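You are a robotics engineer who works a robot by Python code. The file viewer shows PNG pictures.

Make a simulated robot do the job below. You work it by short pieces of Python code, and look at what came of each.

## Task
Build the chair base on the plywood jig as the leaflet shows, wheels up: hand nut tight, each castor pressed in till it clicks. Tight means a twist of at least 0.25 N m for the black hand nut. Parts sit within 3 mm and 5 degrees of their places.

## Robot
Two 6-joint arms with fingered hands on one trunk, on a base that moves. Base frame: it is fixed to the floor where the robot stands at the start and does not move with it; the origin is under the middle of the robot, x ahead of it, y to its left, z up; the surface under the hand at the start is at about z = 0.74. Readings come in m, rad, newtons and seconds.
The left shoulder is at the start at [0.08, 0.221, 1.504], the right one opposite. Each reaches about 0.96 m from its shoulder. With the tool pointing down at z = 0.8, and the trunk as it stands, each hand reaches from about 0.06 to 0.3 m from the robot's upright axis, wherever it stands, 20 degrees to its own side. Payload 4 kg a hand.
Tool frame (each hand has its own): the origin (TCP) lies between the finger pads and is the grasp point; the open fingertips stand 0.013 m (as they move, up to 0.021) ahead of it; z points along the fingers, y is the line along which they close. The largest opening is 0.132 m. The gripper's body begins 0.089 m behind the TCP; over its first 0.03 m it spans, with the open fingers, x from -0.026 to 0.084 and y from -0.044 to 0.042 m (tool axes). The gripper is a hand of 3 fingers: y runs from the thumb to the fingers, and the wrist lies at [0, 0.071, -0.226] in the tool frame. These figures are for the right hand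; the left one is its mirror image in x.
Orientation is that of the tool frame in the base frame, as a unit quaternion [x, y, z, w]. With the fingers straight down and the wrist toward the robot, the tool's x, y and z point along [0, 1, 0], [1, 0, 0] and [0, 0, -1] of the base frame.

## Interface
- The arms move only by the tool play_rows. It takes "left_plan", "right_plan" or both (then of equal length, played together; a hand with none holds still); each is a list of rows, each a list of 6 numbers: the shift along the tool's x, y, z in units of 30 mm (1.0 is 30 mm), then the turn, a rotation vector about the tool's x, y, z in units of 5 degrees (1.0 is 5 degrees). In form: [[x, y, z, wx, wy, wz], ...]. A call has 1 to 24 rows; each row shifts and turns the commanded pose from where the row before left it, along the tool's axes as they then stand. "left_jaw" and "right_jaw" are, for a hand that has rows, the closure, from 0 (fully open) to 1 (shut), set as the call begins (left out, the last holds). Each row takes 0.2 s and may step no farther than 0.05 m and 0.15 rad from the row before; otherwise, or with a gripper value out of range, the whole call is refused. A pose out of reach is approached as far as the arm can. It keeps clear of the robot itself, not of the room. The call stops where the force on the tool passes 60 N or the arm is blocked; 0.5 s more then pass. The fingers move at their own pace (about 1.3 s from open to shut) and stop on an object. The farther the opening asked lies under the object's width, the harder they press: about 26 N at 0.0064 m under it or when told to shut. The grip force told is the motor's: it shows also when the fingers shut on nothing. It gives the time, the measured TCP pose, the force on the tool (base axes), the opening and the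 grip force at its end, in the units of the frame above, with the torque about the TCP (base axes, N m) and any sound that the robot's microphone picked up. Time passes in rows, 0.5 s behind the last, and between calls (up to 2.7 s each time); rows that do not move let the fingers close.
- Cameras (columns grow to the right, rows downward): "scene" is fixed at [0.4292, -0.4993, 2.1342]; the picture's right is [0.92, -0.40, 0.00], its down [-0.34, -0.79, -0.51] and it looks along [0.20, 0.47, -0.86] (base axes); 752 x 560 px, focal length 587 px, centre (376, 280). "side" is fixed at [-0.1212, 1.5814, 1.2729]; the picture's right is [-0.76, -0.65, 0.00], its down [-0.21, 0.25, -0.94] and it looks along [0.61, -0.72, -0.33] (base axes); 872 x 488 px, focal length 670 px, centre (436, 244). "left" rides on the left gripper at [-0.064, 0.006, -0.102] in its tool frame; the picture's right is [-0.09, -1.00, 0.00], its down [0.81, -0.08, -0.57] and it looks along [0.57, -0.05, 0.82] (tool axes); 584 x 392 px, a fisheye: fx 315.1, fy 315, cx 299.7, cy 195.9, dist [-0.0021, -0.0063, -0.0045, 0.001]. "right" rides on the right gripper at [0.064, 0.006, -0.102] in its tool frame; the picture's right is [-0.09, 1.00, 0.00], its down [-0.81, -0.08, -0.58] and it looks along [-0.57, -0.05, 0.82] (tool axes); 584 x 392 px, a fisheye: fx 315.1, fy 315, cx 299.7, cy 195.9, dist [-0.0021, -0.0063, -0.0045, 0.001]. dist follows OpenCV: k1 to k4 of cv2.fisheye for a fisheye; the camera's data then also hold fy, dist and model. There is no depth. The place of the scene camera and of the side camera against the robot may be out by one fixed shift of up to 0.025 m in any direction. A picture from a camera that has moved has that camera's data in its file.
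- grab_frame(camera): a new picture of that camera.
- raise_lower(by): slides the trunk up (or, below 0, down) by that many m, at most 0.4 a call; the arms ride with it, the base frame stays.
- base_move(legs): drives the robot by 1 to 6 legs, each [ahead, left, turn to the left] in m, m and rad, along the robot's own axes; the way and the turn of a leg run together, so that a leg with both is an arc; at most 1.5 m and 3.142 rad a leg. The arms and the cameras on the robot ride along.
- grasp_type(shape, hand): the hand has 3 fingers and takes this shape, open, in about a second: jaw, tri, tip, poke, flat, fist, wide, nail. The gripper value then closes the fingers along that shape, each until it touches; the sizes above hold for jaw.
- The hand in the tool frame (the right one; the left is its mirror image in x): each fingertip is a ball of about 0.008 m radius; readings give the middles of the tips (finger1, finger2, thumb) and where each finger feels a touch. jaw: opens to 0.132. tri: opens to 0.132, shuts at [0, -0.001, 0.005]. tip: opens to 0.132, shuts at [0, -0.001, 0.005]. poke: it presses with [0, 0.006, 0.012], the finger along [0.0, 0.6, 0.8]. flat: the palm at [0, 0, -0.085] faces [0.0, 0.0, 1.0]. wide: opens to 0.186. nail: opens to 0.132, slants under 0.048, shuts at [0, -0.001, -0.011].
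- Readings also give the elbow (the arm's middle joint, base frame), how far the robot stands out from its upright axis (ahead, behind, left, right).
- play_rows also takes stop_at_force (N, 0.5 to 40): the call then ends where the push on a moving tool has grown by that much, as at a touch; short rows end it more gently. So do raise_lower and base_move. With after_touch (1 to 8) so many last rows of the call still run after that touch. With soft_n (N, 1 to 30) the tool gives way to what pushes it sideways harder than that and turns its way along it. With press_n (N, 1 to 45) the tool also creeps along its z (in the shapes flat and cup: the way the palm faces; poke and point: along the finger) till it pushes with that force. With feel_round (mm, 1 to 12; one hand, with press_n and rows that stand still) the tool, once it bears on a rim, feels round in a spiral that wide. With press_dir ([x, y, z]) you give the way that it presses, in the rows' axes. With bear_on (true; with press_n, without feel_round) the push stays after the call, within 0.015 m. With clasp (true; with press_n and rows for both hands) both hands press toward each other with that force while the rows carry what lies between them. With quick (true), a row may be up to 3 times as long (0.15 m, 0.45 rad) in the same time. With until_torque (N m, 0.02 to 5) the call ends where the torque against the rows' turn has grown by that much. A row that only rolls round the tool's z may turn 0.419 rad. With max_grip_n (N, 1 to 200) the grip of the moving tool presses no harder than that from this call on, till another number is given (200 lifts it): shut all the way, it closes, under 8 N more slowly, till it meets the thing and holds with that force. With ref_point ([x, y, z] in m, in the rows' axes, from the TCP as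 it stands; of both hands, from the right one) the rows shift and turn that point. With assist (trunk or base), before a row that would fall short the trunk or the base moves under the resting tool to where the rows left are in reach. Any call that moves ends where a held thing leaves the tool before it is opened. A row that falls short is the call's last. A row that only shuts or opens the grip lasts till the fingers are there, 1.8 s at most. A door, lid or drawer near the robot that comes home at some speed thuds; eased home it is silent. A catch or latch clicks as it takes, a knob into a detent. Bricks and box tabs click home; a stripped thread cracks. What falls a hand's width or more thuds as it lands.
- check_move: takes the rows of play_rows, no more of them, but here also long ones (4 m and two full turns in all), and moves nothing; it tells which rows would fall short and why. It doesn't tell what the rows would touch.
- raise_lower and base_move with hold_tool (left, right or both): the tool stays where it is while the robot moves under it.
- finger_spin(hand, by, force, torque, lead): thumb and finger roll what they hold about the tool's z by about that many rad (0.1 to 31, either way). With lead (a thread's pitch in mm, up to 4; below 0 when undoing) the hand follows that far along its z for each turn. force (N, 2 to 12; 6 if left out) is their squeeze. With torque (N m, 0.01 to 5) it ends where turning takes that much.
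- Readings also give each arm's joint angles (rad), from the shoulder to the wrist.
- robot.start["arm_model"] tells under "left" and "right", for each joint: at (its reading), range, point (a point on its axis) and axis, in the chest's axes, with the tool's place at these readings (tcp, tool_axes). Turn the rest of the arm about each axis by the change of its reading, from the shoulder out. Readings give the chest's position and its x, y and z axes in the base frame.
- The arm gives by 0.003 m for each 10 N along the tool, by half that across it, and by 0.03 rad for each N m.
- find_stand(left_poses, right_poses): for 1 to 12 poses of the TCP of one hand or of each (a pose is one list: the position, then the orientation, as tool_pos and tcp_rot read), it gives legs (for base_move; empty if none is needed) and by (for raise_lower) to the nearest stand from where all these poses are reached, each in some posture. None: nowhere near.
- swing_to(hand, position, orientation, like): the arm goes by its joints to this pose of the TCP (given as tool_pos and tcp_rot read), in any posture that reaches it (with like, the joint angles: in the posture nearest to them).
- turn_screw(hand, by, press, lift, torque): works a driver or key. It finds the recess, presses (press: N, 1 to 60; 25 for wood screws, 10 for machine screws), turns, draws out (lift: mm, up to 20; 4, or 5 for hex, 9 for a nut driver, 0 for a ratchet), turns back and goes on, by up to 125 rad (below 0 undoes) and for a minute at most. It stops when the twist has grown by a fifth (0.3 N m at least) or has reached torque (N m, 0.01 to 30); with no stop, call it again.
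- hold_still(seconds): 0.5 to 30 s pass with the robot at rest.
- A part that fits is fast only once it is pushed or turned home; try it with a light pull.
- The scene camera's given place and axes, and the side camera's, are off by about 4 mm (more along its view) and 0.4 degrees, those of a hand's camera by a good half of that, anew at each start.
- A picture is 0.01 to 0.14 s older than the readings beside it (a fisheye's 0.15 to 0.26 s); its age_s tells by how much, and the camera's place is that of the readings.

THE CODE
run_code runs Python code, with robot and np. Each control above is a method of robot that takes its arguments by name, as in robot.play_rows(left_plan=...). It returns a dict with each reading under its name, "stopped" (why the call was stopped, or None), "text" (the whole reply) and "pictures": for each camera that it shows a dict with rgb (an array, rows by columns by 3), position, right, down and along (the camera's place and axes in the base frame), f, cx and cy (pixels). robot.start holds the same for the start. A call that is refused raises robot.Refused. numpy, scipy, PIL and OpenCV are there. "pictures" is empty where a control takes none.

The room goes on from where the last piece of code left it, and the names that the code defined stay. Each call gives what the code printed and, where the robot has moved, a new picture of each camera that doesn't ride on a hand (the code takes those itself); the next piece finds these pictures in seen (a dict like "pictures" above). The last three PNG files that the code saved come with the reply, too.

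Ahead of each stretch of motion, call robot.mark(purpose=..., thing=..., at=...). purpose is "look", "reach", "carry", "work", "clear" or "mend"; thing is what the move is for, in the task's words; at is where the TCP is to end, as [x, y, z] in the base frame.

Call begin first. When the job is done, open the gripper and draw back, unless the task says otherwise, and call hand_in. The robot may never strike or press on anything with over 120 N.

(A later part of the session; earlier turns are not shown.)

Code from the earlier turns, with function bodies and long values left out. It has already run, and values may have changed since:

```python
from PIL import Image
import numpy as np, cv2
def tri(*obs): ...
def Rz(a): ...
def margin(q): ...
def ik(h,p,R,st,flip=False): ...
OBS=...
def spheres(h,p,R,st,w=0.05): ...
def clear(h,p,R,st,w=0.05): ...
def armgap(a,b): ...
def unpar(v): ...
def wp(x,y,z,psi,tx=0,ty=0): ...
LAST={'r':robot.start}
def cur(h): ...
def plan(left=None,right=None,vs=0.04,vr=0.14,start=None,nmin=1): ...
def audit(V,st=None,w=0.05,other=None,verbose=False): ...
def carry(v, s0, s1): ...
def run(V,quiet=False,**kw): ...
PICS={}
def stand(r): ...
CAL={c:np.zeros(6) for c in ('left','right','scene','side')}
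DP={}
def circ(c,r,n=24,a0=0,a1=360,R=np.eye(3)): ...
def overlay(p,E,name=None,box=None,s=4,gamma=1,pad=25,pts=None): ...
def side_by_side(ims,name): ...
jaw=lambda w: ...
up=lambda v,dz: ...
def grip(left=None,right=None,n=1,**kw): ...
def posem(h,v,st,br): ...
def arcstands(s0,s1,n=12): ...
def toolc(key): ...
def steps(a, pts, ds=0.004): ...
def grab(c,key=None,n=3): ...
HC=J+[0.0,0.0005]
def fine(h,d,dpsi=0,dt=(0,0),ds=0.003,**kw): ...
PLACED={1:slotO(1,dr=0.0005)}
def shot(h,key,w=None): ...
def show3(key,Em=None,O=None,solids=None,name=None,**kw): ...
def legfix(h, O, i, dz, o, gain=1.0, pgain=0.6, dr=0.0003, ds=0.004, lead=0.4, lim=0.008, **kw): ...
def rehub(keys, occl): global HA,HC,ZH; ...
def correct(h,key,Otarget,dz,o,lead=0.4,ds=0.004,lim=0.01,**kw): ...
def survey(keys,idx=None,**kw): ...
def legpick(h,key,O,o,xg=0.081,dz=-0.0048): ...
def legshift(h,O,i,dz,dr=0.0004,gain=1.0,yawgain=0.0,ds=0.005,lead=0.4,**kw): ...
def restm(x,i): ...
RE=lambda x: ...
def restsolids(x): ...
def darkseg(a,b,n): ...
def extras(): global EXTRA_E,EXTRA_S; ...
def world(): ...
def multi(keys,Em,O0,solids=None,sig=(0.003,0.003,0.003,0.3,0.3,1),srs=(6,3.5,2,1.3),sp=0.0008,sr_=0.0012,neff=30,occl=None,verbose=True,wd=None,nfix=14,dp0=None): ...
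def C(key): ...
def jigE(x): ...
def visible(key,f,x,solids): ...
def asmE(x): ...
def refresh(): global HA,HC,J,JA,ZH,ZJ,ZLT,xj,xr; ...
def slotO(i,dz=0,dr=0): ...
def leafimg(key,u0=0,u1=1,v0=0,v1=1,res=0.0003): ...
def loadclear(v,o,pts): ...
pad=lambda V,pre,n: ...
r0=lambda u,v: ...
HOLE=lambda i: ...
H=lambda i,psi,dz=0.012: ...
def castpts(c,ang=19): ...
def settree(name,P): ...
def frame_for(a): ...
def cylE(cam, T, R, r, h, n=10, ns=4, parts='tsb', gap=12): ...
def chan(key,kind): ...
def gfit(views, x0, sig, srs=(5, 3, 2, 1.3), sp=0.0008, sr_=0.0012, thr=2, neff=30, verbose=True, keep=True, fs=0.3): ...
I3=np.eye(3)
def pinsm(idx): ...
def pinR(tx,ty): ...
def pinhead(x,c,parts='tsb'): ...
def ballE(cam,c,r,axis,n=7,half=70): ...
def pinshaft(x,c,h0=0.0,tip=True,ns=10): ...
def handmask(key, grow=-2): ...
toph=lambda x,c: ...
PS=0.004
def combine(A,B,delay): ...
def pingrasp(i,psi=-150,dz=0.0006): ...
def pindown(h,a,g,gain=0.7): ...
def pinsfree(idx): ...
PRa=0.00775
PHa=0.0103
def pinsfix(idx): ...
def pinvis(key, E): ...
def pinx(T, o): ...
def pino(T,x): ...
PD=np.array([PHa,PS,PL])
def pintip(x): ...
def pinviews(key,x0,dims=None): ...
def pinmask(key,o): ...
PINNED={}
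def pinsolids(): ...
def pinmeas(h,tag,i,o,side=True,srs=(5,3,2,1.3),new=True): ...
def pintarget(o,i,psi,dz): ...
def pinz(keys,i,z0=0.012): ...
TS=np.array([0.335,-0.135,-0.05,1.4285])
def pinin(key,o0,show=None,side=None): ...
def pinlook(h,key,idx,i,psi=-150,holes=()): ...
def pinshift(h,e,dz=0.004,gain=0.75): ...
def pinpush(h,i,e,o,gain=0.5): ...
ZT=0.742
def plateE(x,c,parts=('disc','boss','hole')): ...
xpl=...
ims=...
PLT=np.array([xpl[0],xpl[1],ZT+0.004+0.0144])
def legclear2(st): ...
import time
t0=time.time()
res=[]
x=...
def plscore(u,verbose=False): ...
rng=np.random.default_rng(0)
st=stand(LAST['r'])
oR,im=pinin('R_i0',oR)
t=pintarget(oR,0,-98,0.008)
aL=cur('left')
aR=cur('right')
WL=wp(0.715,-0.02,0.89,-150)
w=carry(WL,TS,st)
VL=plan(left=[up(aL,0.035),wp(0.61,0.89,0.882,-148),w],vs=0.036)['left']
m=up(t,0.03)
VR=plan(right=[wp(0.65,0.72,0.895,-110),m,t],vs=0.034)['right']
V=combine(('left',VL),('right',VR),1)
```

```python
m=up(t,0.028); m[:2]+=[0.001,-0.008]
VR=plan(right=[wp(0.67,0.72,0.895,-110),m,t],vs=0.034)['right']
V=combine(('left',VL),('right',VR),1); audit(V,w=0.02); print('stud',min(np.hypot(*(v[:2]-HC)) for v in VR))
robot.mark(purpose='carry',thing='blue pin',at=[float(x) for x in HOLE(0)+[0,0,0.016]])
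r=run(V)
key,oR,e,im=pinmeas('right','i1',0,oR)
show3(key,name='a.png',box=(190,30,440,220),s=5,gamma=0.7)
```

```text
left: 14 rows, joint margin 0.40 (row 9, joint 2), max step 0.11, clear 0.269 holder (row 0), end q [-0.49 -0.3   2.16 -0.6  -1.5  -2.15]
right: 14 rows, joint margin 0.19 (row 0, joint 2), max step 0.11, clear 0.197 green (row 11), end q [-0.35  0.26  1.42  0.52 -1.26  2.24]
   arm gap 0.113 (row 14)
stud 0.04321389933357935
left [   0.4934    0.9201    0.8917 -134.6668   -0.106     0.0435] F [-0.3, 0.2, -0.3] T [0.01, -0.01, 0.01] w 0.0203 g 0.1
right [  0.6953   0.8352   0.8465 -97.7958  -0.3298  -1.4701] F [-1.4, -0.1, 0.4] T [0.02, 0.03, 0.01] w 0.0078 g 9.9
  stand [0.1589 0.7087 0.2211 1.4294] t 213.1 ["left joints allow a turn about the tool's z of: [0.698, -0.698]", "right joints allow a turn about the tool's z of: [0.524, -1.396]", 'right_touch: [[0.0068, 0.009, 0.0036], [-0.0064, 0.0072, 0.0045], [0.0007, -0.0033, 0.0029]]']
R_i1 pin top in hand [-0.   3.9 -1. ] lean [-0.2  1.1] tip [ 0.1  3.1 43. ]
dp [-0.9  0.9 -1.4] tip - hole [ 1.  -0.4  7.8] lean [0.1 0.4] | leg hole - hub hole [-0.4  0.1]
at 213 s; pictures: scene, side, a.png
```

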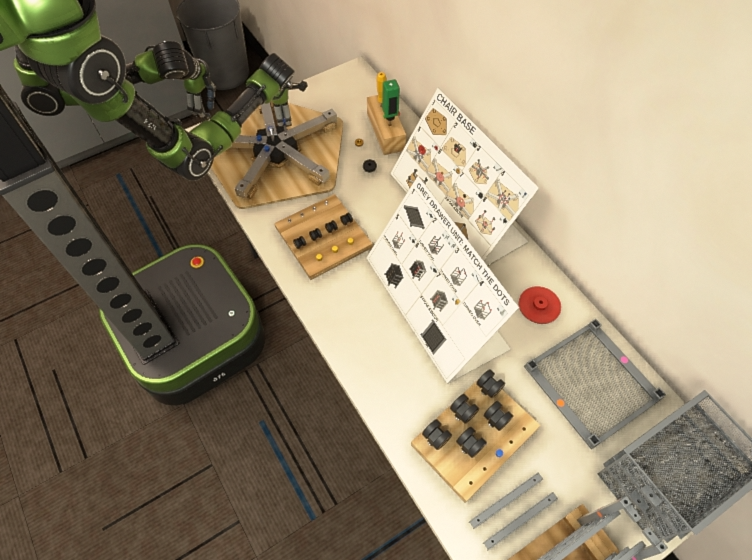

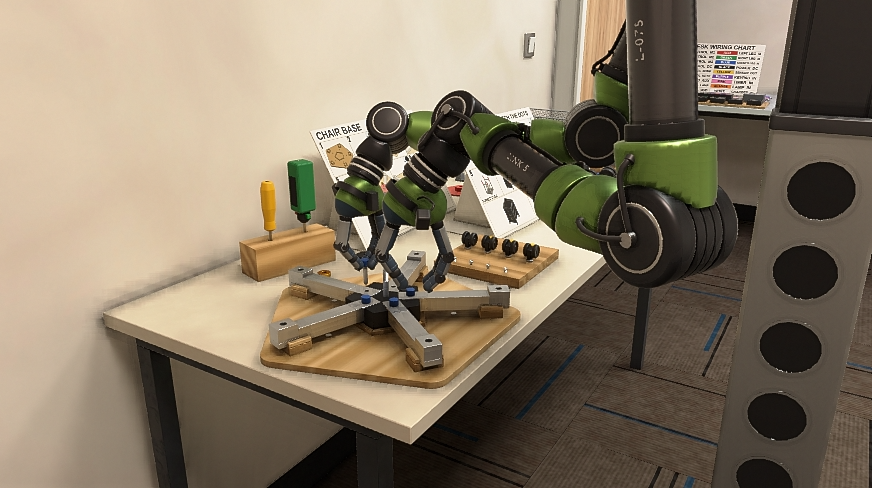

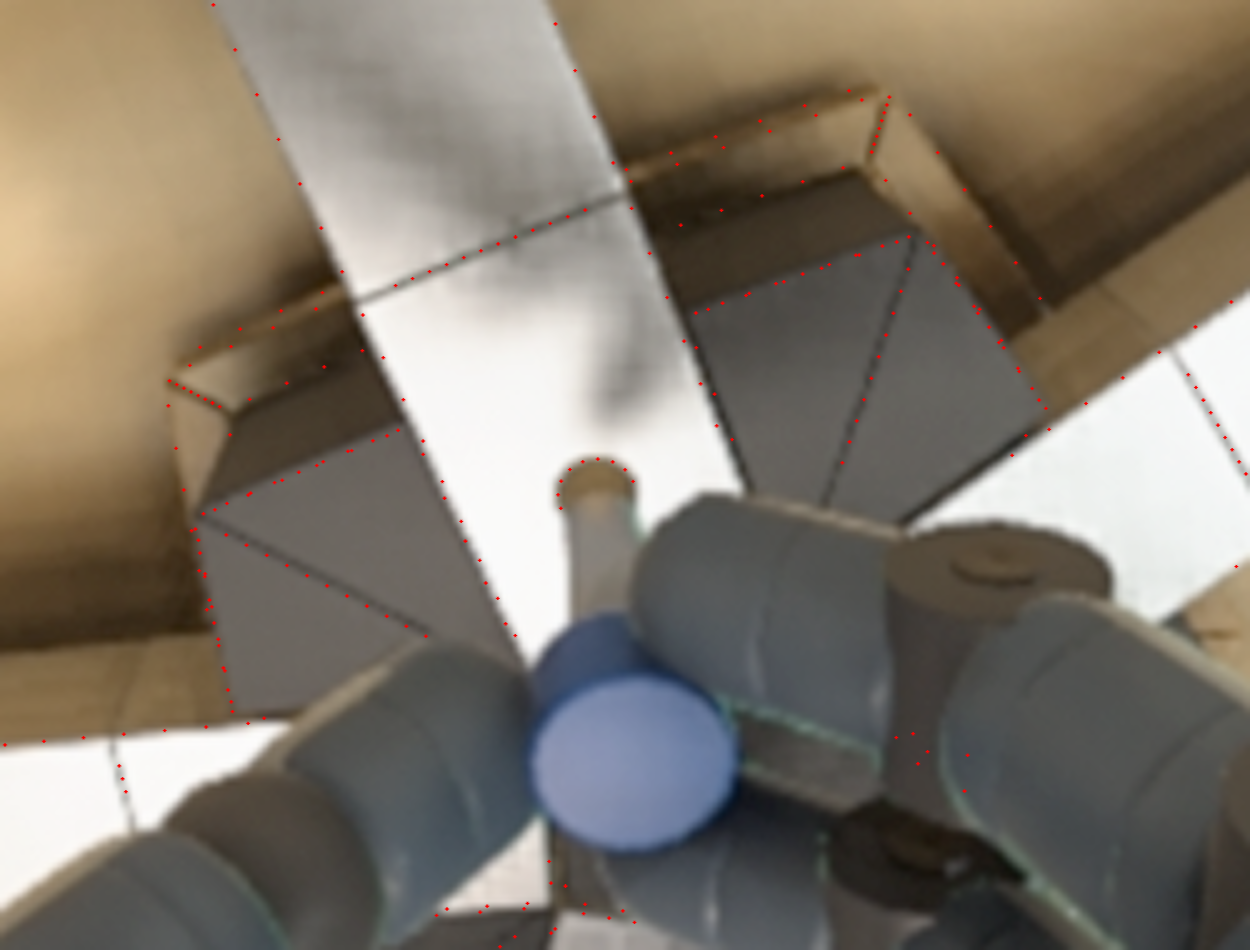

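```python
r=pinpush('right',0,e,oR,gain=0.4)
key,o_,e,im=pinmeas('right','i2',0,oR)
assert e[2]<-0.028
robot.mark(purpose='clear',thing='blue pin',at=[float(x) for x in cur('right')[:3]])
r=grip(right=jaw(0.022),n=1)
shot('right','R_i3'); grab('side','D_i3')
x=pinz(['R_i3'],0); PINNED[0]=x[:2]
ims=[overlay(C(k),cylE(C(k)['position'],x,I3,PRa,PHa),None,s=s,pad=25,gamma=0.8) for k,s in (('R_i3',7),('D_i3',11))]
side_by_side(ims,'a.png')
```

```text
STOPPED: stopped in row 5 (right hand): the force on the tool changed by as much as was asked; the commanded pose now lies on the row's line, as far along as the tool got
right [  0.6941   0.8352   0.8339 -97.9101  -0.5677  -1.5681] F [0.1, 0.7, 1.6] T [-0.01, 0.01, 0.0] w 0.0079 g 9.6
  stand [0.1593 0.7088 0.2211 1.4293] t 214.7 ["right joints allow a turn about the tool's z of: [0.524, -1.571]", "stopped in row 5 (right hand): the force on the tool changed by as much as was asked; the commanded pose now lies on the row's line, as far along as the tool got", 'right_touch: [[0.0075, 0.0094, 0.0036], [-0.0057, 0.0069, 0.0055], [0.0002, -0.0054, 0.0029]]']
R_i2 pin top in hand [ 0.   3.9 -1.5] lean [0.6 0.2] tip [-0.5  3.7 42.5]
dp [ 0.3 -0.2 -1.5] tip - hole [ 0.8 -1.8 -4.7] lean [1.1 1.3] | leg hole - hub hole [-0.4  0.2]
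Traceback (most recent call last):
  File "code153", line 3, in <module>
    assert e[2]<-0.028
           ^^^^^^^^^^^
AssertionError
at 215 s; pictures: scene, side
```

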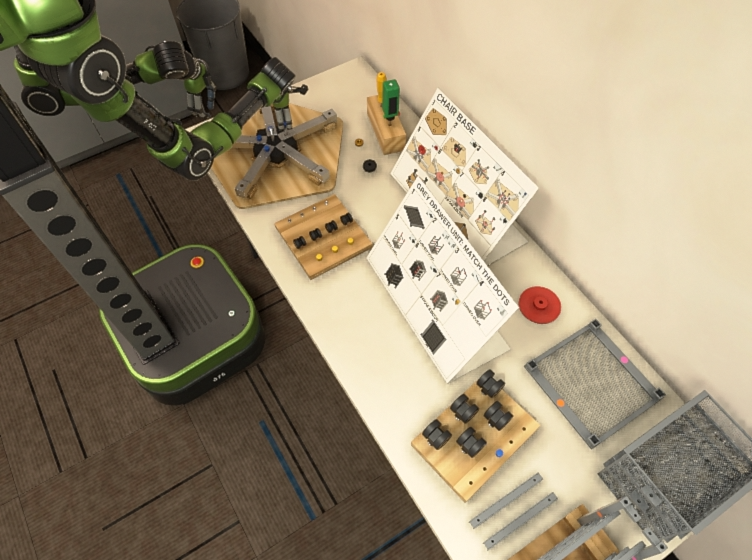

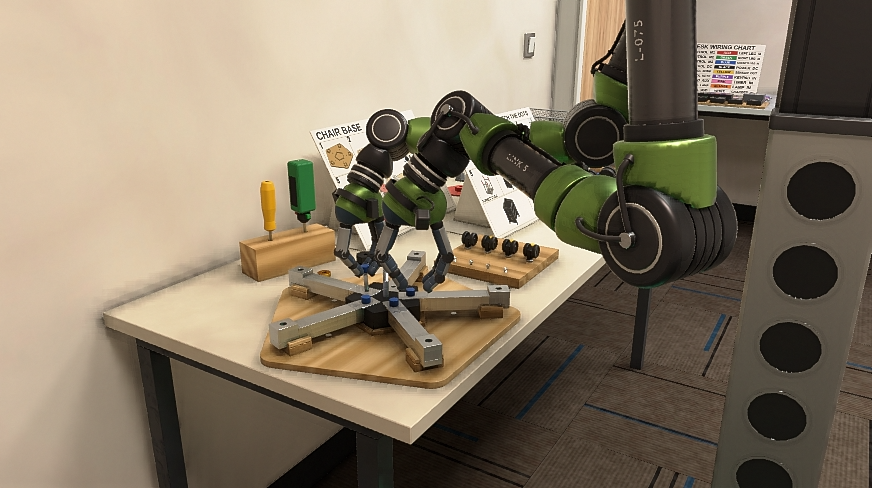

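```python
ims=[show3('R_i2',box=(270,90,360,210),s=7,gamma=0.9),cv2.resize(im,None,fx=1.1,fy=1.1)]
grab('side','D_i2',n=6); ims.append(overlay(C('D_i2'),None,None,box=(345,255,390,310),s=12,gamma=0.8))
side_by_side([cv2.resize(i,None,fx=0.75,fy=0.75) for i in ims],'a.png')
```

```text
at 215 s; pictures: a.png
```

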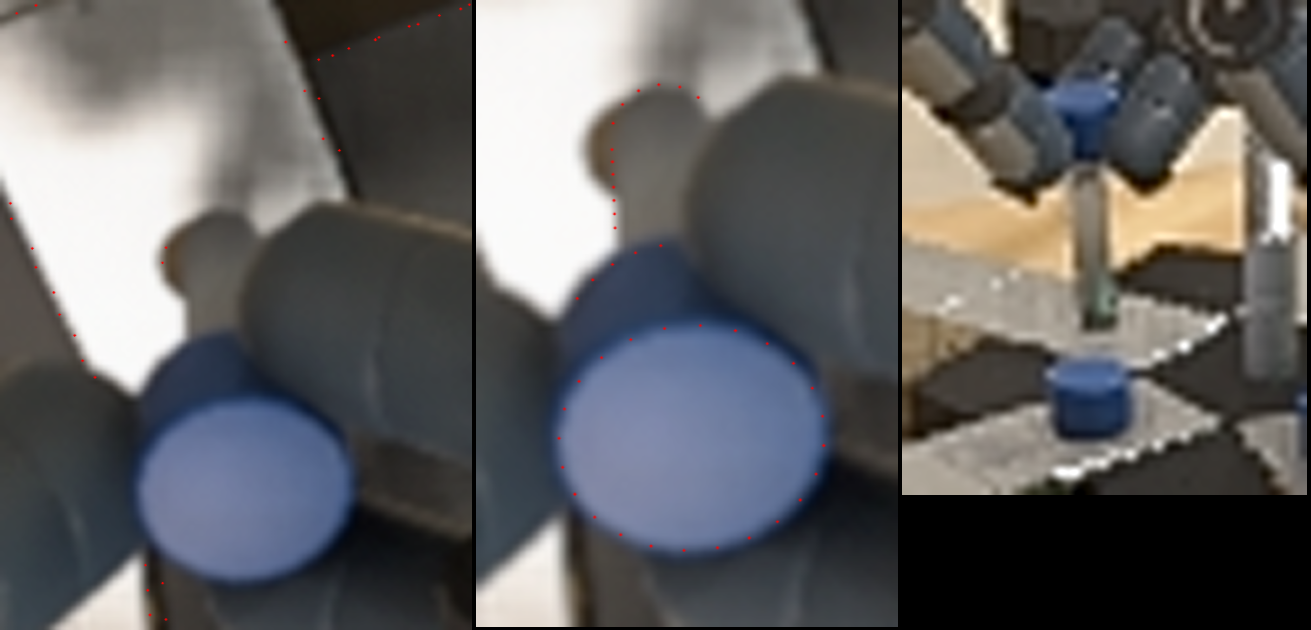

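```python
multi(['D_i2'],None,(np.zeros(3),I3),srs=(2,1.3),occl={'D_i2':pinsolids()})
x5=pinx(toolc('R_i2'),o_); xx=np.r_[x5,PD]; p=C('D_i2'); print(x5)
E=np.vstack([pinhead(xx,p['position'],'tsbn'),pinshaft(xx,p['position']),circ(np.r_[PLACED[0][0][:2],ZLT],0.0045,12),cylE(p['position'],np.r_[PINNED[1],ZLT+0.0103],I3,PRa,PHa)])
a_=overlay(p,E,None,box=(348,255,385,308),s=18,gamma=0.8); b_=overlay(p,None,None,box=(348,255,385,308),s=18,gamma=0.8)
side_by_side([a_,b_],'a.png')
```

```text
multi [0. 0. 0. 0. 0. 0.] sd [3. 3. 3.] {'D_i2': [-0.1, 0.1, -0.4]} [('D_i2', 0, 1020, 0.24)]
[0.6948 0.8307 0.8342 1.1063 1.301 ]
at 215 s; pictures: a.png
```

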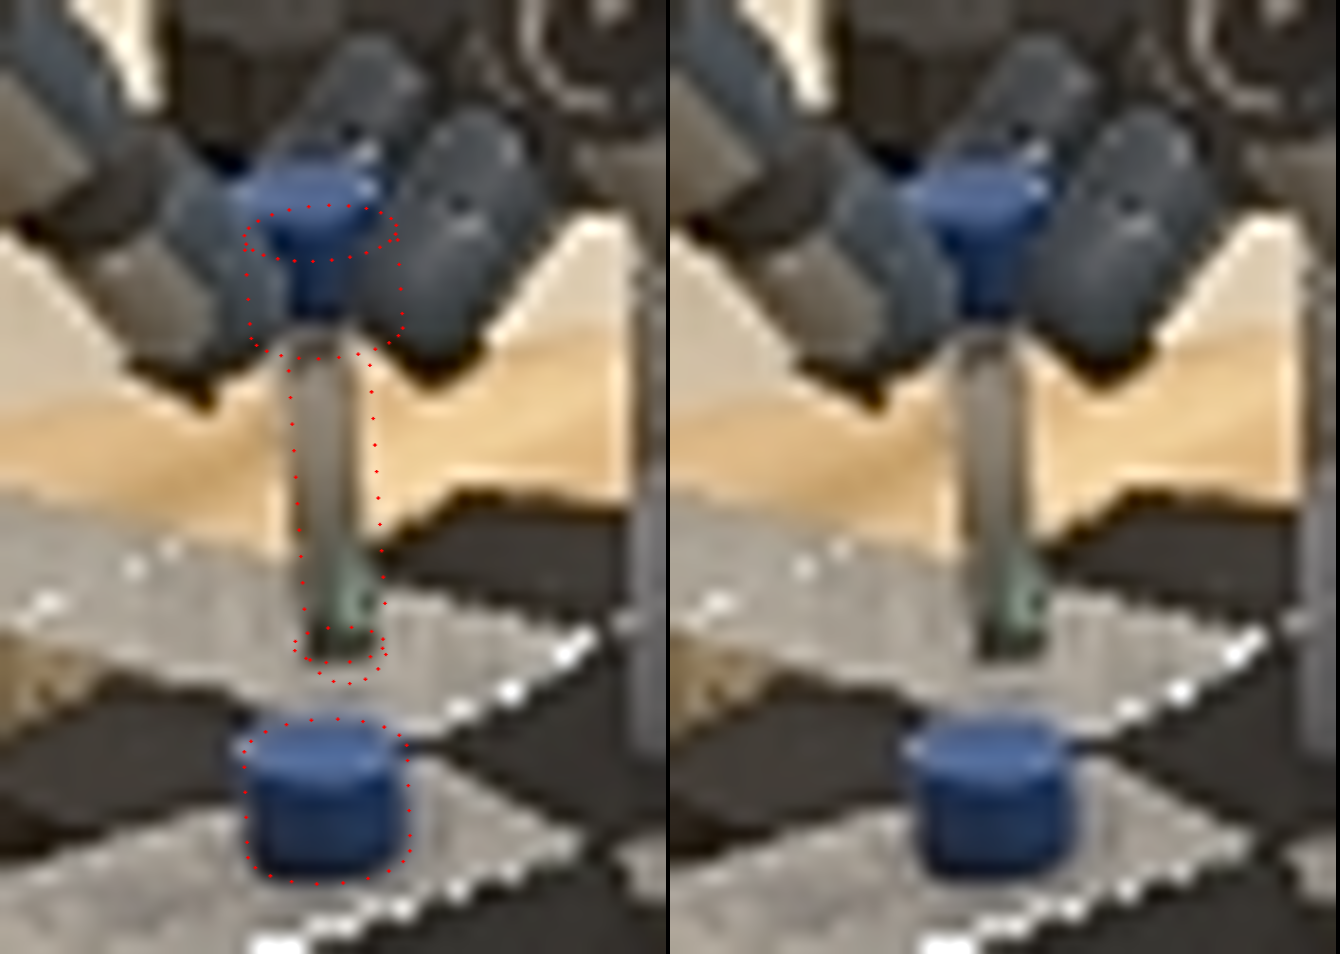

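```python
def gfix(views,x0,sig,**kw):
    # as gfit, with each picture's pose as already corrected
    keys=list(dict.fromkeys(v[0] for v in views)); d0={k:DP.get(k,np.zeros(6)).copy() for k in keys}; old={k:PICS[k] for k in keys}; cal=dict(CAL)
    for k in keys: PICS[k]=dict(C(k))
    for c in CAL: CAL[c]=np.zeros(6)
    kw.setdefault('sp',1e-5); kw.setdefault('sr_',1e-5)
    try: return gfit(views,x0,sig,**kw)
    finally: CAL.update(cal); PICS.update(old); DP.update(d0)
def pin2(key,dkey,o,i,dz=0.003):
    multi([dkey],None,(np.zeros(3),I3),srs=(2,1.3),occl={dkey:pinsolids()},verbose=False)
    x=pinx(toolc(key),o); c=C(key)['position']; x[:3]+=(c-x[:3])/(c-x[:3])[2]*dz; m=PICS[key].get('mask'); PICS[key]['mask']=None
    vw=pinviews(key,pinx(toolc(key),o))+[(dkey,'blue',lambda x,c:cylE(c,x[:3],pinR(*x[3:5]),PRa,PHa,parts='t',n=8,gap=70)),(dkey,'blue',lambda x,c:cylE(c,x[:3],pinR(*x[3:5]),PRa,PHa,parts='b',n=4,gap=130)),(dkey,'rgb',lambda x,c:pinshaft(np.r_[x[:5],PD],c,0.004,tip=False,ns=8))]
    x=gfix(vw,x,[0.003,0.003,0.003,3,3],srs=(3,2,1.5),sp=0.0002,sr_=0.0003,verbose=False); PICS[key]['mask']=m
    e=pintip(x)-[0,0,PS]-np.r_[PLACED[i][0][:2],ZLT]; print('two views: tip - hole',(e*1e3).round(1),'lean',x[3:].round(1),'top in hand',(pino(toolc(key),x)[0]*1e3).round(1)); return x,e
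x5,e2=pin2('R_i2','D_i2',o_,0)
xx=np.r_[x5,PD]
ims=[overlay(C(k),np.vstack([pinhead(xx,C(k)['position'],'tsbn'),pinshaft(xx,C(k)['position']),circ(np.r_[PLACED[0][0][:2],ZLT],0.0045,12)]),None,s=s,pad=8,gamma=0.8) for k,s in (('D_i2',18),('R_i2',10))]
side_by_side(ims,'a.png')
```

```text
two views: tip - hole [ 2.2 -2.1 -1.9] lean [1.4 1.4] top in hand [ 1.7  3.9 -4.3]
at 215 s; pictures: a.png
```

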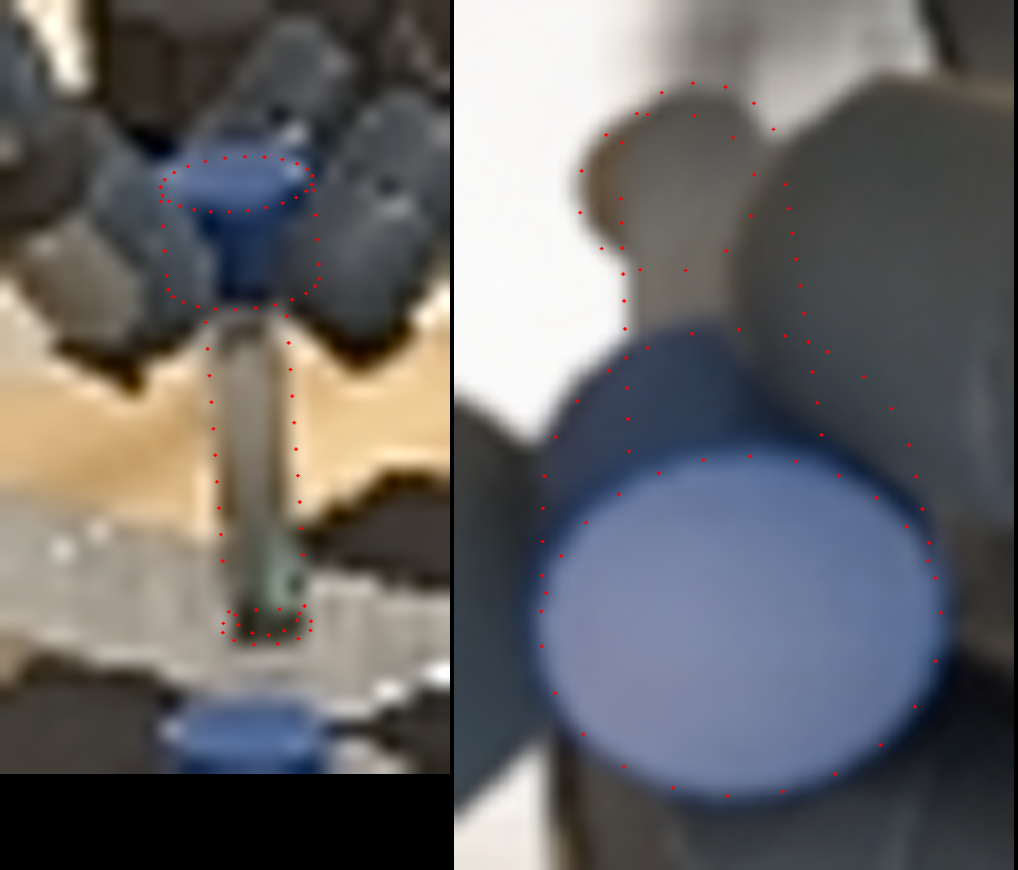

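```python
robot.mark(purpose='work',thing='blue pin',at=[float(x) for x in HOLE(0)+[0,0,0.016]])
a=cur('right'); d=-0.8*e2[:2]
P=[a+np.r_[0.6*d,0.0006,0,0,0],a+np.r_[d,0,0,0,0],a+np.r_[d,-0.027,0,0,0]]
r=run({'right':steps(a,P,0.005)},stop_at_force=4)
key,o_,e,im=pinmeas('right','i4',0,oR); grab('side','D_i4',n=6)
x5,e2=pin2('R_i4','D_i4',o_,0)
xx=np.r_[x5,PD]
ims=[overlay(C(k),np.vstack([pinhead(xx,C(k)['position'],'tsbn'),circ(np.r_[PLACED[0][0][:2],ZLT],0.0045,12)]),None,s=s,pad=14,gamma=0.8) for k,s in (('D_i4',16),('R_i4',9))]
side_by_side(ims,'a.png')
```

```text
right [  0.6919   0.8353   0.807  -97.9101  -0.4534  -1.576 ] F [0.7, 0.2, 0.2] T [-0.01, -0.01, -0.01] w 0.0075 g 9.9
  stand [0.159  0.7088 0.2211 1.4294] t 216.7 ["right joints allow a turn about the tool's z of: [0.524, -5.411]", 'right_touch: [[0.0067, 0.0094, 0.0043], [-0.0054, 0.0066, 0.0059], [-0.0002, -0.0037, 0.0031]]']
R_i4 pin top in hand [ 0.1  4.  -1.7] lean [-4.   1.7] tip [ 3.2  2.7 42.2]
dp [-0.6 -0.7  0.7] tip - hole [  0.6  -0.7 -28.7] lean [-3.8  0.4] | leg hole - hub hole [-0.6  0.2]
two views: tip - hole [  1.3  -0.8 -27.1] lean [-3.3  0.4] top in hand [ 1.1  4.  -3.3]
at 217 s; pictures: scene, side, a.png
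```

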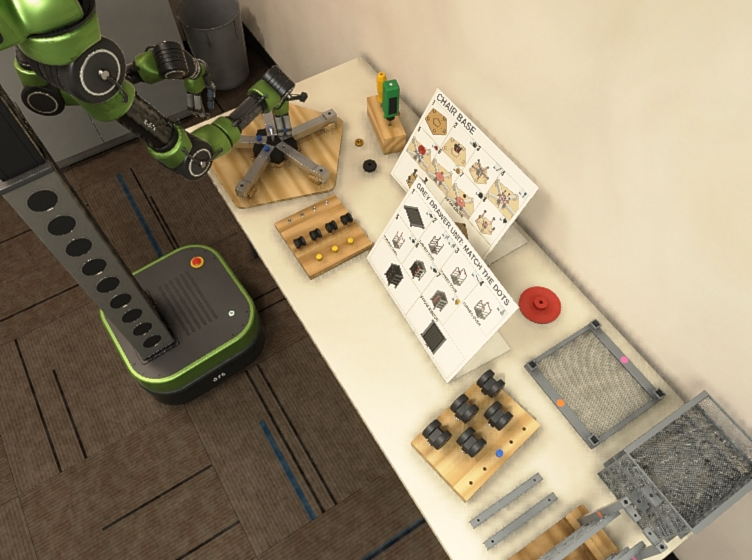

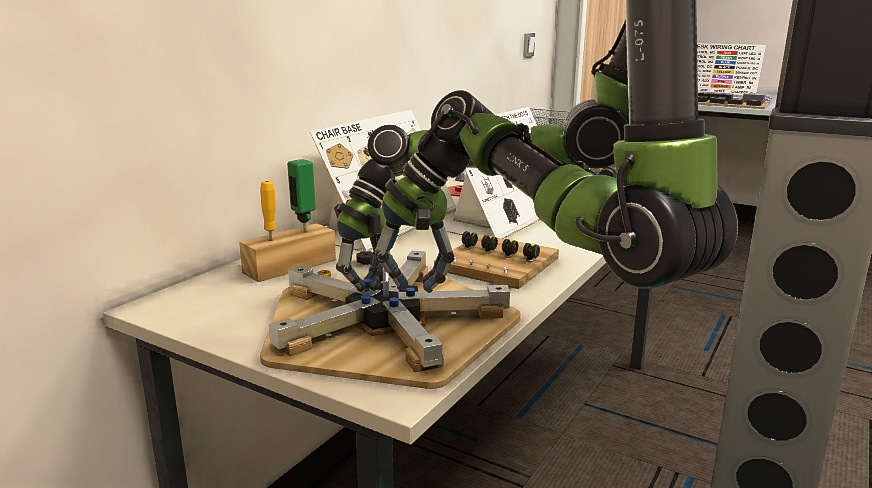

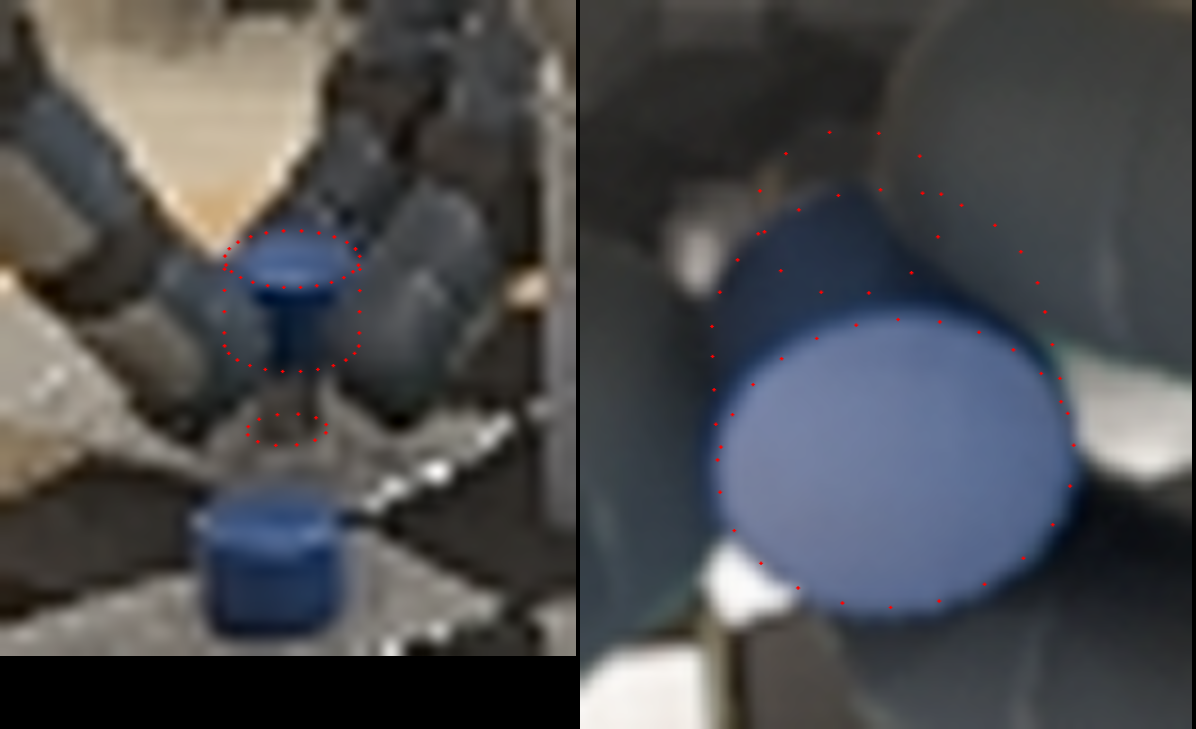

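```python
r=fine('right',[0.0006,0,-0.0018],stop_at_force=4)
robot.mark(purpose='clear',thing='blue pin',at=[float(x) for x in cur('right')[:3]])
r=grip(right=jaw(0.021),n=1)
shot('right','R_i5'); grab('side','D_i5')
x=pinz(['R_i5','D_i5'],0); PINNED[0]=x[:2]
ims=[overlay(C(k),cylE(C(k)['position'],x,I3,PRa,PHa),None,s=s,pad=25,gamma=0.8) for k,s in (('R_i5',7),('D_i5',11))]
side_by_side(ims,'a.png')
```

```text
right [  0.6918   0.836    0.804  -97.7958  -0.5584  -1.4545] F [0.1, -0.8, 0.4] T [0.01, 0.01, -0.02] w 0.0075 g 9.8
  stand [0.1588 0.7088 0.2211 1.4294] t 217.4 ["right joints allow a turn about the tool's z of: [0.524, -5.411]", 'right_touch: [[0.0077, 0.009, 0.0028], [-0.0061, 0.0068, 0.0053], [0.0009, -0.0054, 0.0045]]']
right [  0.6919   0.8359   0.8039 -97.9101  -0.5598  -1.4539] F [0.6, 0.1, 1.1] T [0.03, 0.01, 0.0] w 0.0226 g 0.0
  stand [0.1587 0.7087 0.2211 1.4294] t 218.7 ["right joints allow a turn about the tool's z of: [0.524, -5.411]", 'right_touch: [-, -, [0.0026, -0.0205, 0.0148]]']
  tips [[0.0115, 0.0189, 0.0054], [-0.0127, 0.0189, 0.0047], [-0.0001, -0.0189, 0.0036]]
pin 0 top over leg 11.0 mm off hub hole [0.1 0.3]
at 219 s; pictures: scene, side, a.png
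```

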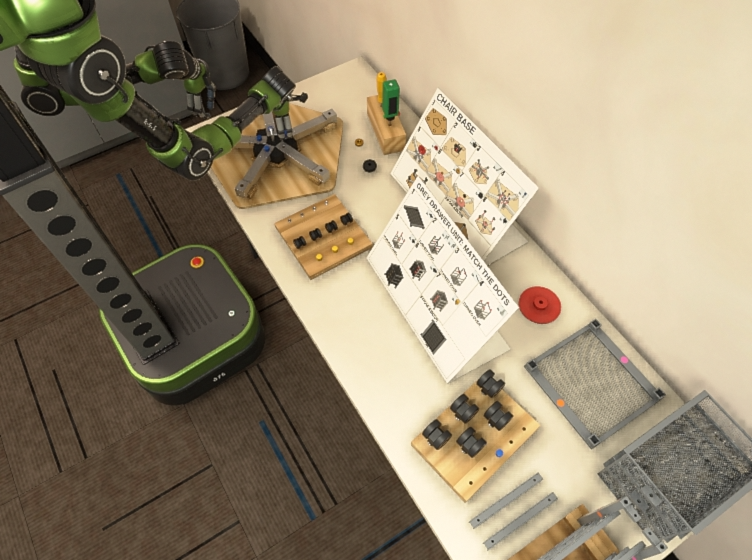

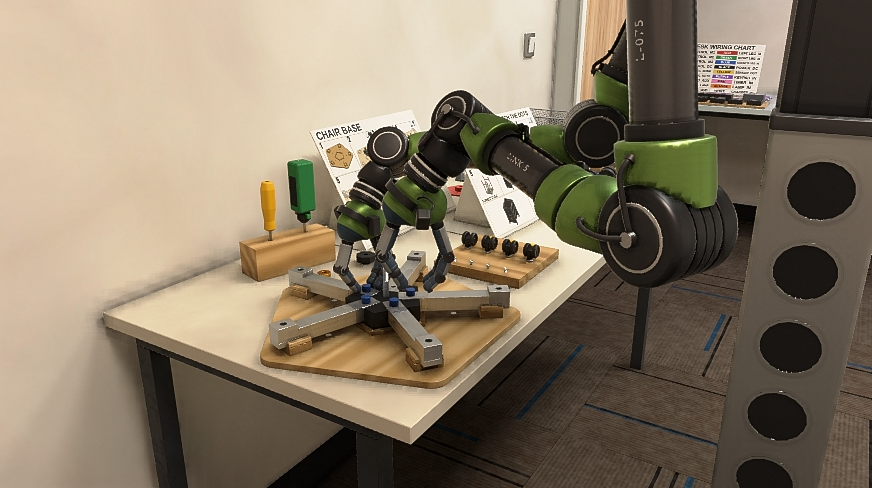

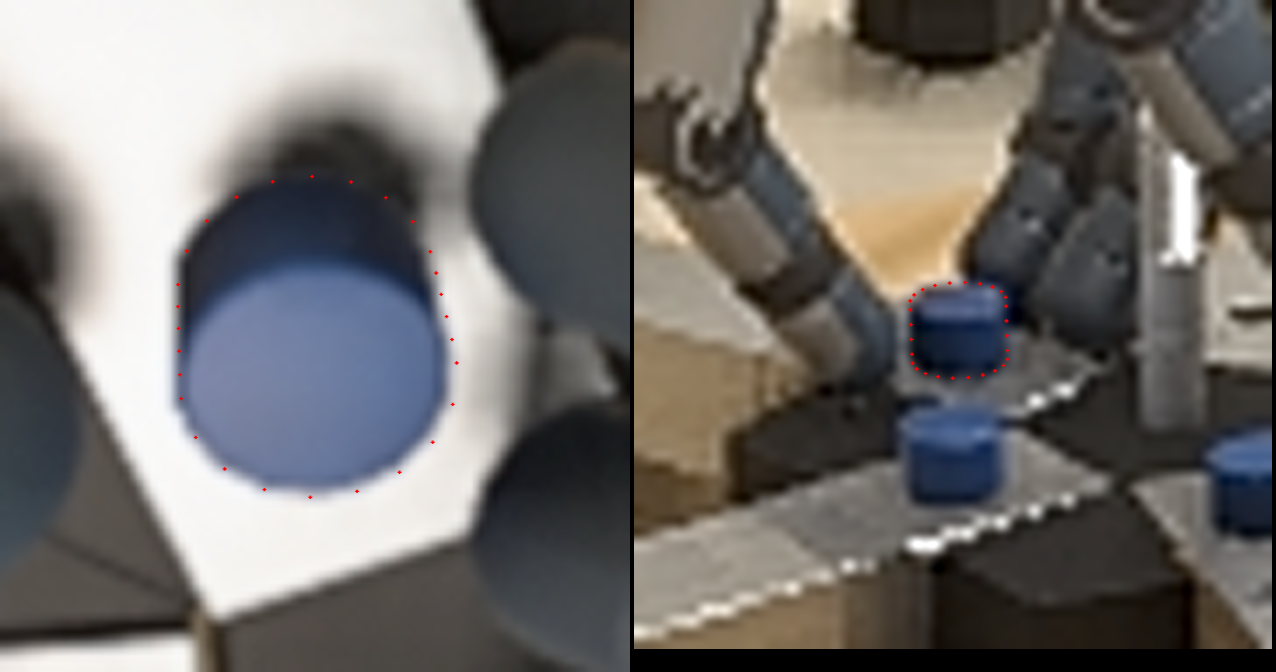

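```python
Z0=np.array([0,0,0,1.4294])
def relpose(v,st): return carry(v,np.array([0,0,0,st[3]]),st)   # robot axes -> base frame, z as given
def driveclear(h,v,s0,s1,n=10,w=0.045):
    o=[]
    for s in arcstands(s0,s1,n):
        s=np.r_[s[:3],s0[3]]; o.append(clear(h,*unpar(carry(v,s0,s)),s,w))
    return min(o)
TS=np.array([0.33,-0.135,-0.05,1.4294]); JS=np.array([0.165,0.70,0.205,1.4294])
def trip(u,verbose=False):
    e_,y,hd,z,psi,ax,ay,az,ap=u; x=(0.553-e_-0.154*y)/0.988; PSs=np.array([x,y,hd,z]); o=[]
    def add(n,val): o.append(val); verbose and print('  ',n,round(val,3))
    for v in (wp(*PLT,psi),up(wp(*PLT,psi),0.04)):
        m=posem('right',v,PSs,-1); add('margin',m/4)
        if m<0.1 and not verbose: return min(o)-0.1,PSs
        add('clear',clear('right',*unpar(v),PSs,0.045)[0])
    T_=TS.copy(); T_[3]=z; A=relpose(wp(ax,ay,az,ap),T_); add('A margin',posem('right',A,T_,-1)/4)
    if min(o)<0.03 and not verbose: return min(o)-0.05,PSs
    add('gap at pin',armgap(spheres('left',*unpar(pingrasp(2)),T_),spheres('right',*unpar(A),T_)))
    c=driveclear('right',A,T_,PSs,6); add('turn '+c[1],c[0]); add('leg',legclear2(PSs)+0.03)
    return min(o),PSs
rng=np.random.default_rng(1); t0=time.time()
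lo=np.array([0.19,-0.42,0.7,1.33,-100,0.2,-0.32,0.89,-160]); hi=np.array([0.21,-0.25,1.35,1.43,-60,0.4,-0.16,1.0,-110])
for zfix in (1.4294,None):
    pop=[]
    for i in range(1500):
        u=rng.uniform(lo,hi); u[3]=zfix or u[3]; pop.append((trip(u)[0],u))
    pop.sort(key=lambda t:-t[0]); b=pop[0]
    for i in range(1200):
        u=np.clip(b[1]+rng.normal(size=9)*(hi-lo)*0.06,lo,hi); u[3]=zfix or u[3]; s=trip(u)[0]
        if s>b[0]: b=(s,u)
    print(round(b[0],3),b[1].round(3),trip(b[1],True)[1],time.time()-t0)
```

```text
   margin 0.05
   clear 0.05
   margin 0.09
   clear 0.054
   A margin 0.073
   gap at pin 0.107
   turn rack 0.095
   leg 0.064
0.05 [   0.19    -0.385    1.337    1.429  -89.716    0.2     -0.21     0.961 -132.611] [ 0.4273 -0.3845  1.3369  1.4294] 29.62500286102295
   margin 0.056
   clear 0.056
   margin 0.087
   clear 0.059
   A margin 0.058
   gap at pin 0.119
   turn rack 0.059
   leg 0.09
0.056 [   0.19    -0.372    1.135    1.34   -60.       0.2     -0.227    0.908 -136.009] [ 0.4252 -0.3725  1.1348  1.3401] 63.542930364608765
at 219 s; pictures: none, as the robot has not moved
```

```python
for A_ in ([0.29,-0.22,0.905,-145],[0.26,-0.22,0.92,-140],[0.26,-0.22,0.95,-140],[0.29,-0.24,0.95,-145],[0.24,-0.22,0.93,-135]):
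    print(A_); trip(np.r_[0.19,-0.385,1.33,1.4294,-88,A_],True)
PSt=trip(np.r_[0.19,-0.385,1.33,1.4294,-88,A_])[1]
A=relpose(wp(0.26,-0.22,0.93,-140),PSt); print(A)
g=wp(*PLT,-88)
V=plan(right=[wp(0.88,-0.205,0.92,-75),wp(1.0,-0.17,0.885,-82),wp(1.09,-0.06,0.85,-87),up(g,0.06),up(g,0.03)],start={'right':A}); audit(V,PSt,w=0.045,other=relpose(wp(0.4,0.15,0.9,-140),PSt))
for v in V['right']:
    s=ik('right',*unpar(v),PSt); print(v[:4].round(3),round(margin(s[0]).min(),2),np.round(clear('right',*unpar(v),PSt,0.045)[0],3),clear('right',*unpar(v),PSt,0.045)[1],s[0].round(2))
```

```text
[0.29, -0.22, 0.905, -145]
   margin 0.045
   clear 0.052
   margin 0.087
   clear 0.057
   A margin 0.134
   gap at pin 0.049
   turn rack -0.008
   leg 0.065
[0.26, -0.22, 0.92, -140]
   margin 0.045
   clear 0.052
   margin 0.087
   clear 0.057
   A margin 0.116
   gap at pin 0.071
   turn rack 0.023
   leg 0.065
[0.26, -0.22, 0.95, -140]
   margin 0.045
   clear 0.052
   margin 0.087
   clear 0.057
   A margin 0.12
   gap at pin 0.07
   turn rack 0.018
   leg 0.065
[0.29, -0.24, 0.95, -145]
   margin 0.045
   clear 0.052
   margin 0.087
   clear 0.057
   A margin 0.121
   gap at pin 0.058
   turn rack -0.003
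   leg 0.065
[0.24, -0.22, 0.93, -135]
   margin 0.045
   clear 0.052
   margin 0.087
   clear 0.057
   A margin 0.105
   gap at pin 0.086
   turn rack 0.046
   leg 0.065
[  0.7031  -0.185    0.93   -63.7966   0.       0.    ]
right: 17 rows, joint margin 0.06 (row 0, joint 2), max step 0.20, clear 0.022 rack (row 0), end q [ 0.74  0.57  0.77  0.68 -1.04  1.87]
   arm gap 0.187 (row 3)
[  0.703  -0.185   0.93  -63.797] 0.06 0.022 rack [ 0.34 -0.68  2.51  0.59 -1.45  2.14]
[  0.716  -0.189   0.93  -64.648] 0.06 0.03 rack [ 0.43 -0.67  2.5   0.62 -1.49  2.09]
[  0.744  -0.196   0.929 -66.484] 0.08 0.043 rack [ 0.6  -0.63  2.48  0.66 -1.59  1.99]
[  0.782  -0.201   0.928 -68.935] 0.13 0.051 rack [ 0.77 -0.55  2.44  0.69 -1.69  1.92]
[  0.821  -0.204   0.925 -71.361] 0.19 0.052 rack [ 0.88 -0.46  2.38  0.71 -1.76  1.9 ]
[  0.859  -0.205   0.922 -73.742] 0.21 0.052 rack [ 0.95 -0.36  2.31  0.72 -1.79  1.89]
[  0.898  -0.204   0.917 -76.06 ] 0.2 0.055 rack [ 1.   -0.27  2.22  0.72 -1.8   1.89]
[  0.934  -0.197   0.908 -78.224] 0.23 0.061 rack [ 1.01 -0.18  2.12  0.71 -1.78  1.89]
[  0.969  -0.185   0.896 -80.234] 0.28 0.066 rack [ 1.01 -0.1   2.    0.7  -1.73  1.9 ]
[  1.002  -0.169   0.884 -82.128] 0.33 0.066 leafD [ 1.   -0.02  1.88  0.69 -1.67  1.91]
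[  1.031  -0.145   0.875 -83.839] 0.4 0.065 leafD [ 0.96  0.07  1.76  0.67 -1.6   1.93]
[  1.055  -0.116   0.866 -85.266] 0.48 0.068 leafD [ 0.92  0.15  1.63  0.66 -1.53  1.96]
[  1.076  -0.085   0.858 -86.392] 0.56 0.08 leafD [ 0.88  0.23  1.5   0.64 -1.45  1.98]
[  1.094  -0.052   0.848 -87.135] 0.64 0.091 leafD [ 0.83  0.31  1.35  0.63 -1.37  1.98]
[  1.109  -0.017   0.84  -87.584] 0.73 0.074 leafD [ 0.79  0.4   1.2   0.63 -1.28  1.99]
[  1.122   0.017   0.83  -87.935] 0.83 0.062 wall [ 0.74  0.51  1.    0.64 -1.18  1.97]
[  1.124   0.025   0.804 -88.   ] 0.81 0.058 leafD [ 0.74  0.55  0.85  0.66 -1.09  1.91]
[  1.124   0.025   0.79  -88.   ] 0.74 0.055 leafD [ 0.74  0.57  0.77  0.68 -1.04  1.87]
at 219 s; pictures: none, as the robot has not moved
```

```python
P=OBS['rack']; P=P[::7]
grab('scene','S_i5',n=4)
a_=overlay(C('S_i5'),np.c_[P,P*0],None,box=(470,450,752,560),s=4,gamma=0.8)
b_=overlay(C('D_e0') if False else C('D_c6'),np.c_[P,P*0],None,box=(570,60,720,200),s=6,gamma=0.8)
Image.fromarray(a_).save('a.png'); Image.fromarray(b_).save('b.png')
overlay(C('R0'),np.c_[P,P*0],'c.png',box=(300,200,584,392),s=4,gamma=0.8)
```

```text
at 219 s; pictures: a.png, b.png, c.png
```

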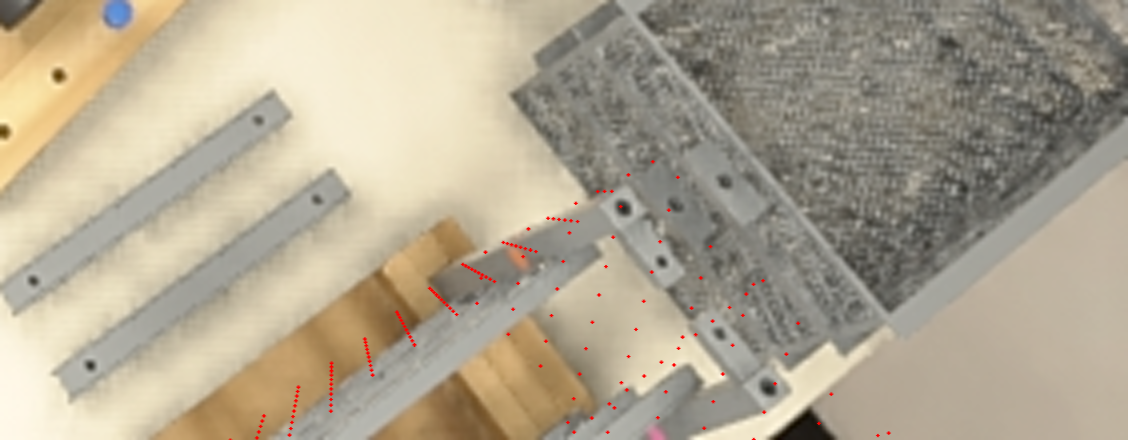

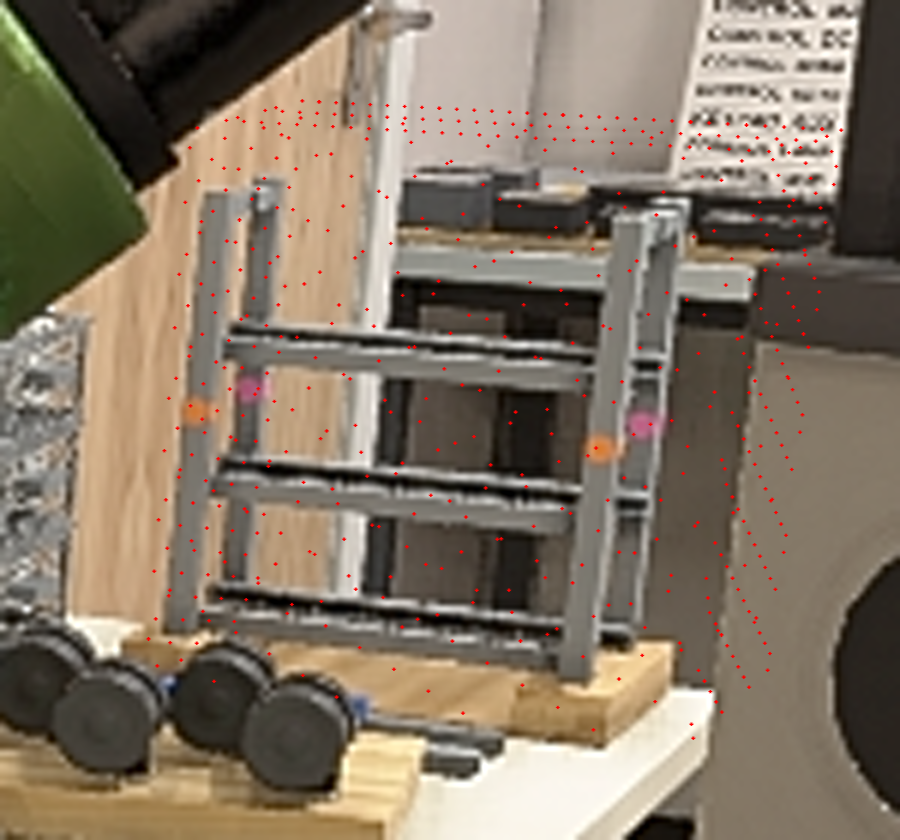

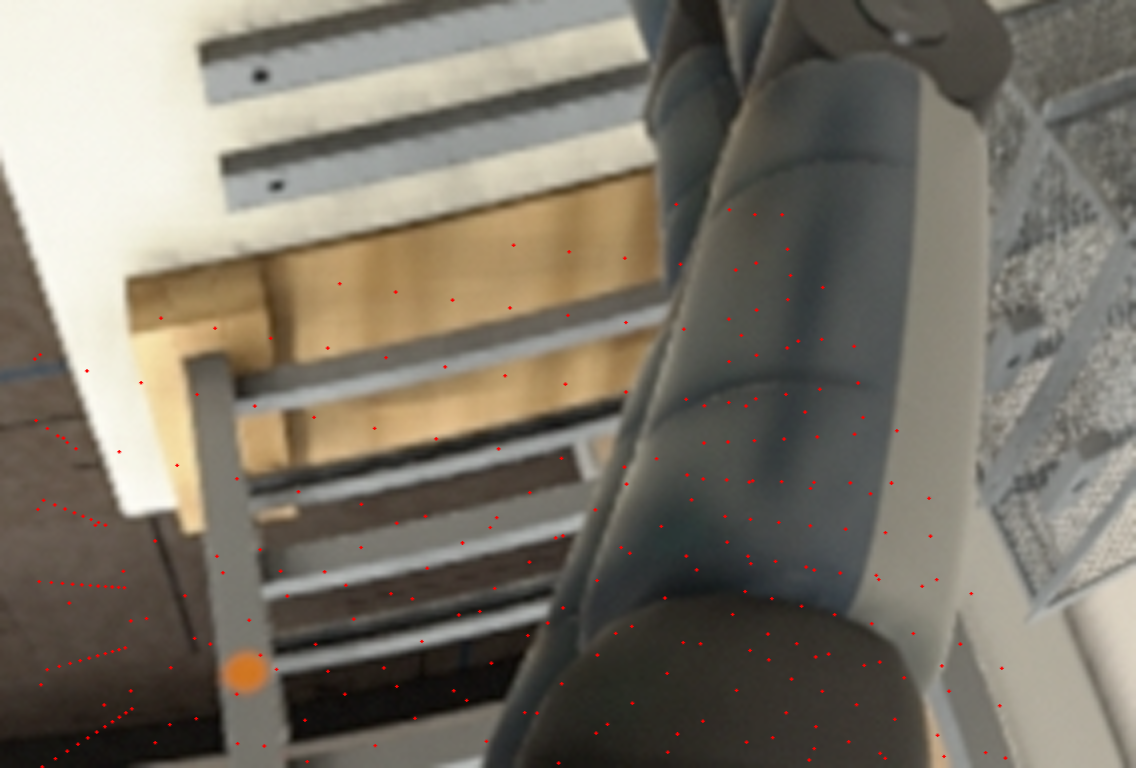

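```python
D=C('D_c6'); S=C('S_i5'); R0=C('R0')
db_=lambda u,v:(570+u/6,60+v/6)
A1=tri((S,470+623/4,450+208/4),(D,*db_(220,196))); A2=tri((S,470+768/4,450+388/4),(D,*db_(264,182))); print(A1,A2)
B1=tri((R0,300+245/4,200+672/4),(D,*db_(600,449))); print(B1)
B0=tri((R0,300+205/4,200+357/4),(D,*db_(578,681))); print(B0)
c1=tri((R0,300+130/4,200+335/4),(D,*db_(605,712))); print(c1)
a1=A1[0]; a2=A2[0]; b1=np.r_[B1[0][:2],a1[2]]; dirv=(b1-a1); dirv/=np.linalg.norm(dirv)
n_=np.array([dirv[1],-dirv[0],0]); n_*=np.sign(n_[1]); print(dirv,n_)
P=[]
for aa in (a1,a2):
    for s in np.arange(-0.015,np.linalg.norm(b1-a1)+0.02,0.01):
        for z in np.arange(0.77,aa[2]+0.011,0.01):
            for w_ in (0.012,-0.012): P.append(np.r_[(aa+s*dirv+w_*n_)[:2],z])
P=np.array(P); print(P.min(0),P.max(0)); settree('rack',P)
overlay(D,np.c_[P,P*0][::3],'b.png',box=(570,60,720,200),s=6,gamma=0.8)
```

```text
(array([ 0.9179, -0.4821,  1.0119]), array([0.0011, 0.0011])) (array([ 0.9332, -0.568 ,  1.0107]), array([0.0002, 0.0002]))
(array([ 0.6994, -0.5101,  0.8945]), array([0.0002, 0.0002]))
(array([ 0.6972, -0.5069,  0.7687]), array([0.0022, 0.0022]))
(array([ 0.6733, -0.4986,  0.7586]), array([0.002, 0.002]))
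[-0.9919 -0.1271  0.    ] [-0.1271  0.9919  0.    ]
[ 0.6833 -0.6098  0.77  ] [ 0.9496 -0.4683  1.02  ]
at 219 s; pictures: b.png
```

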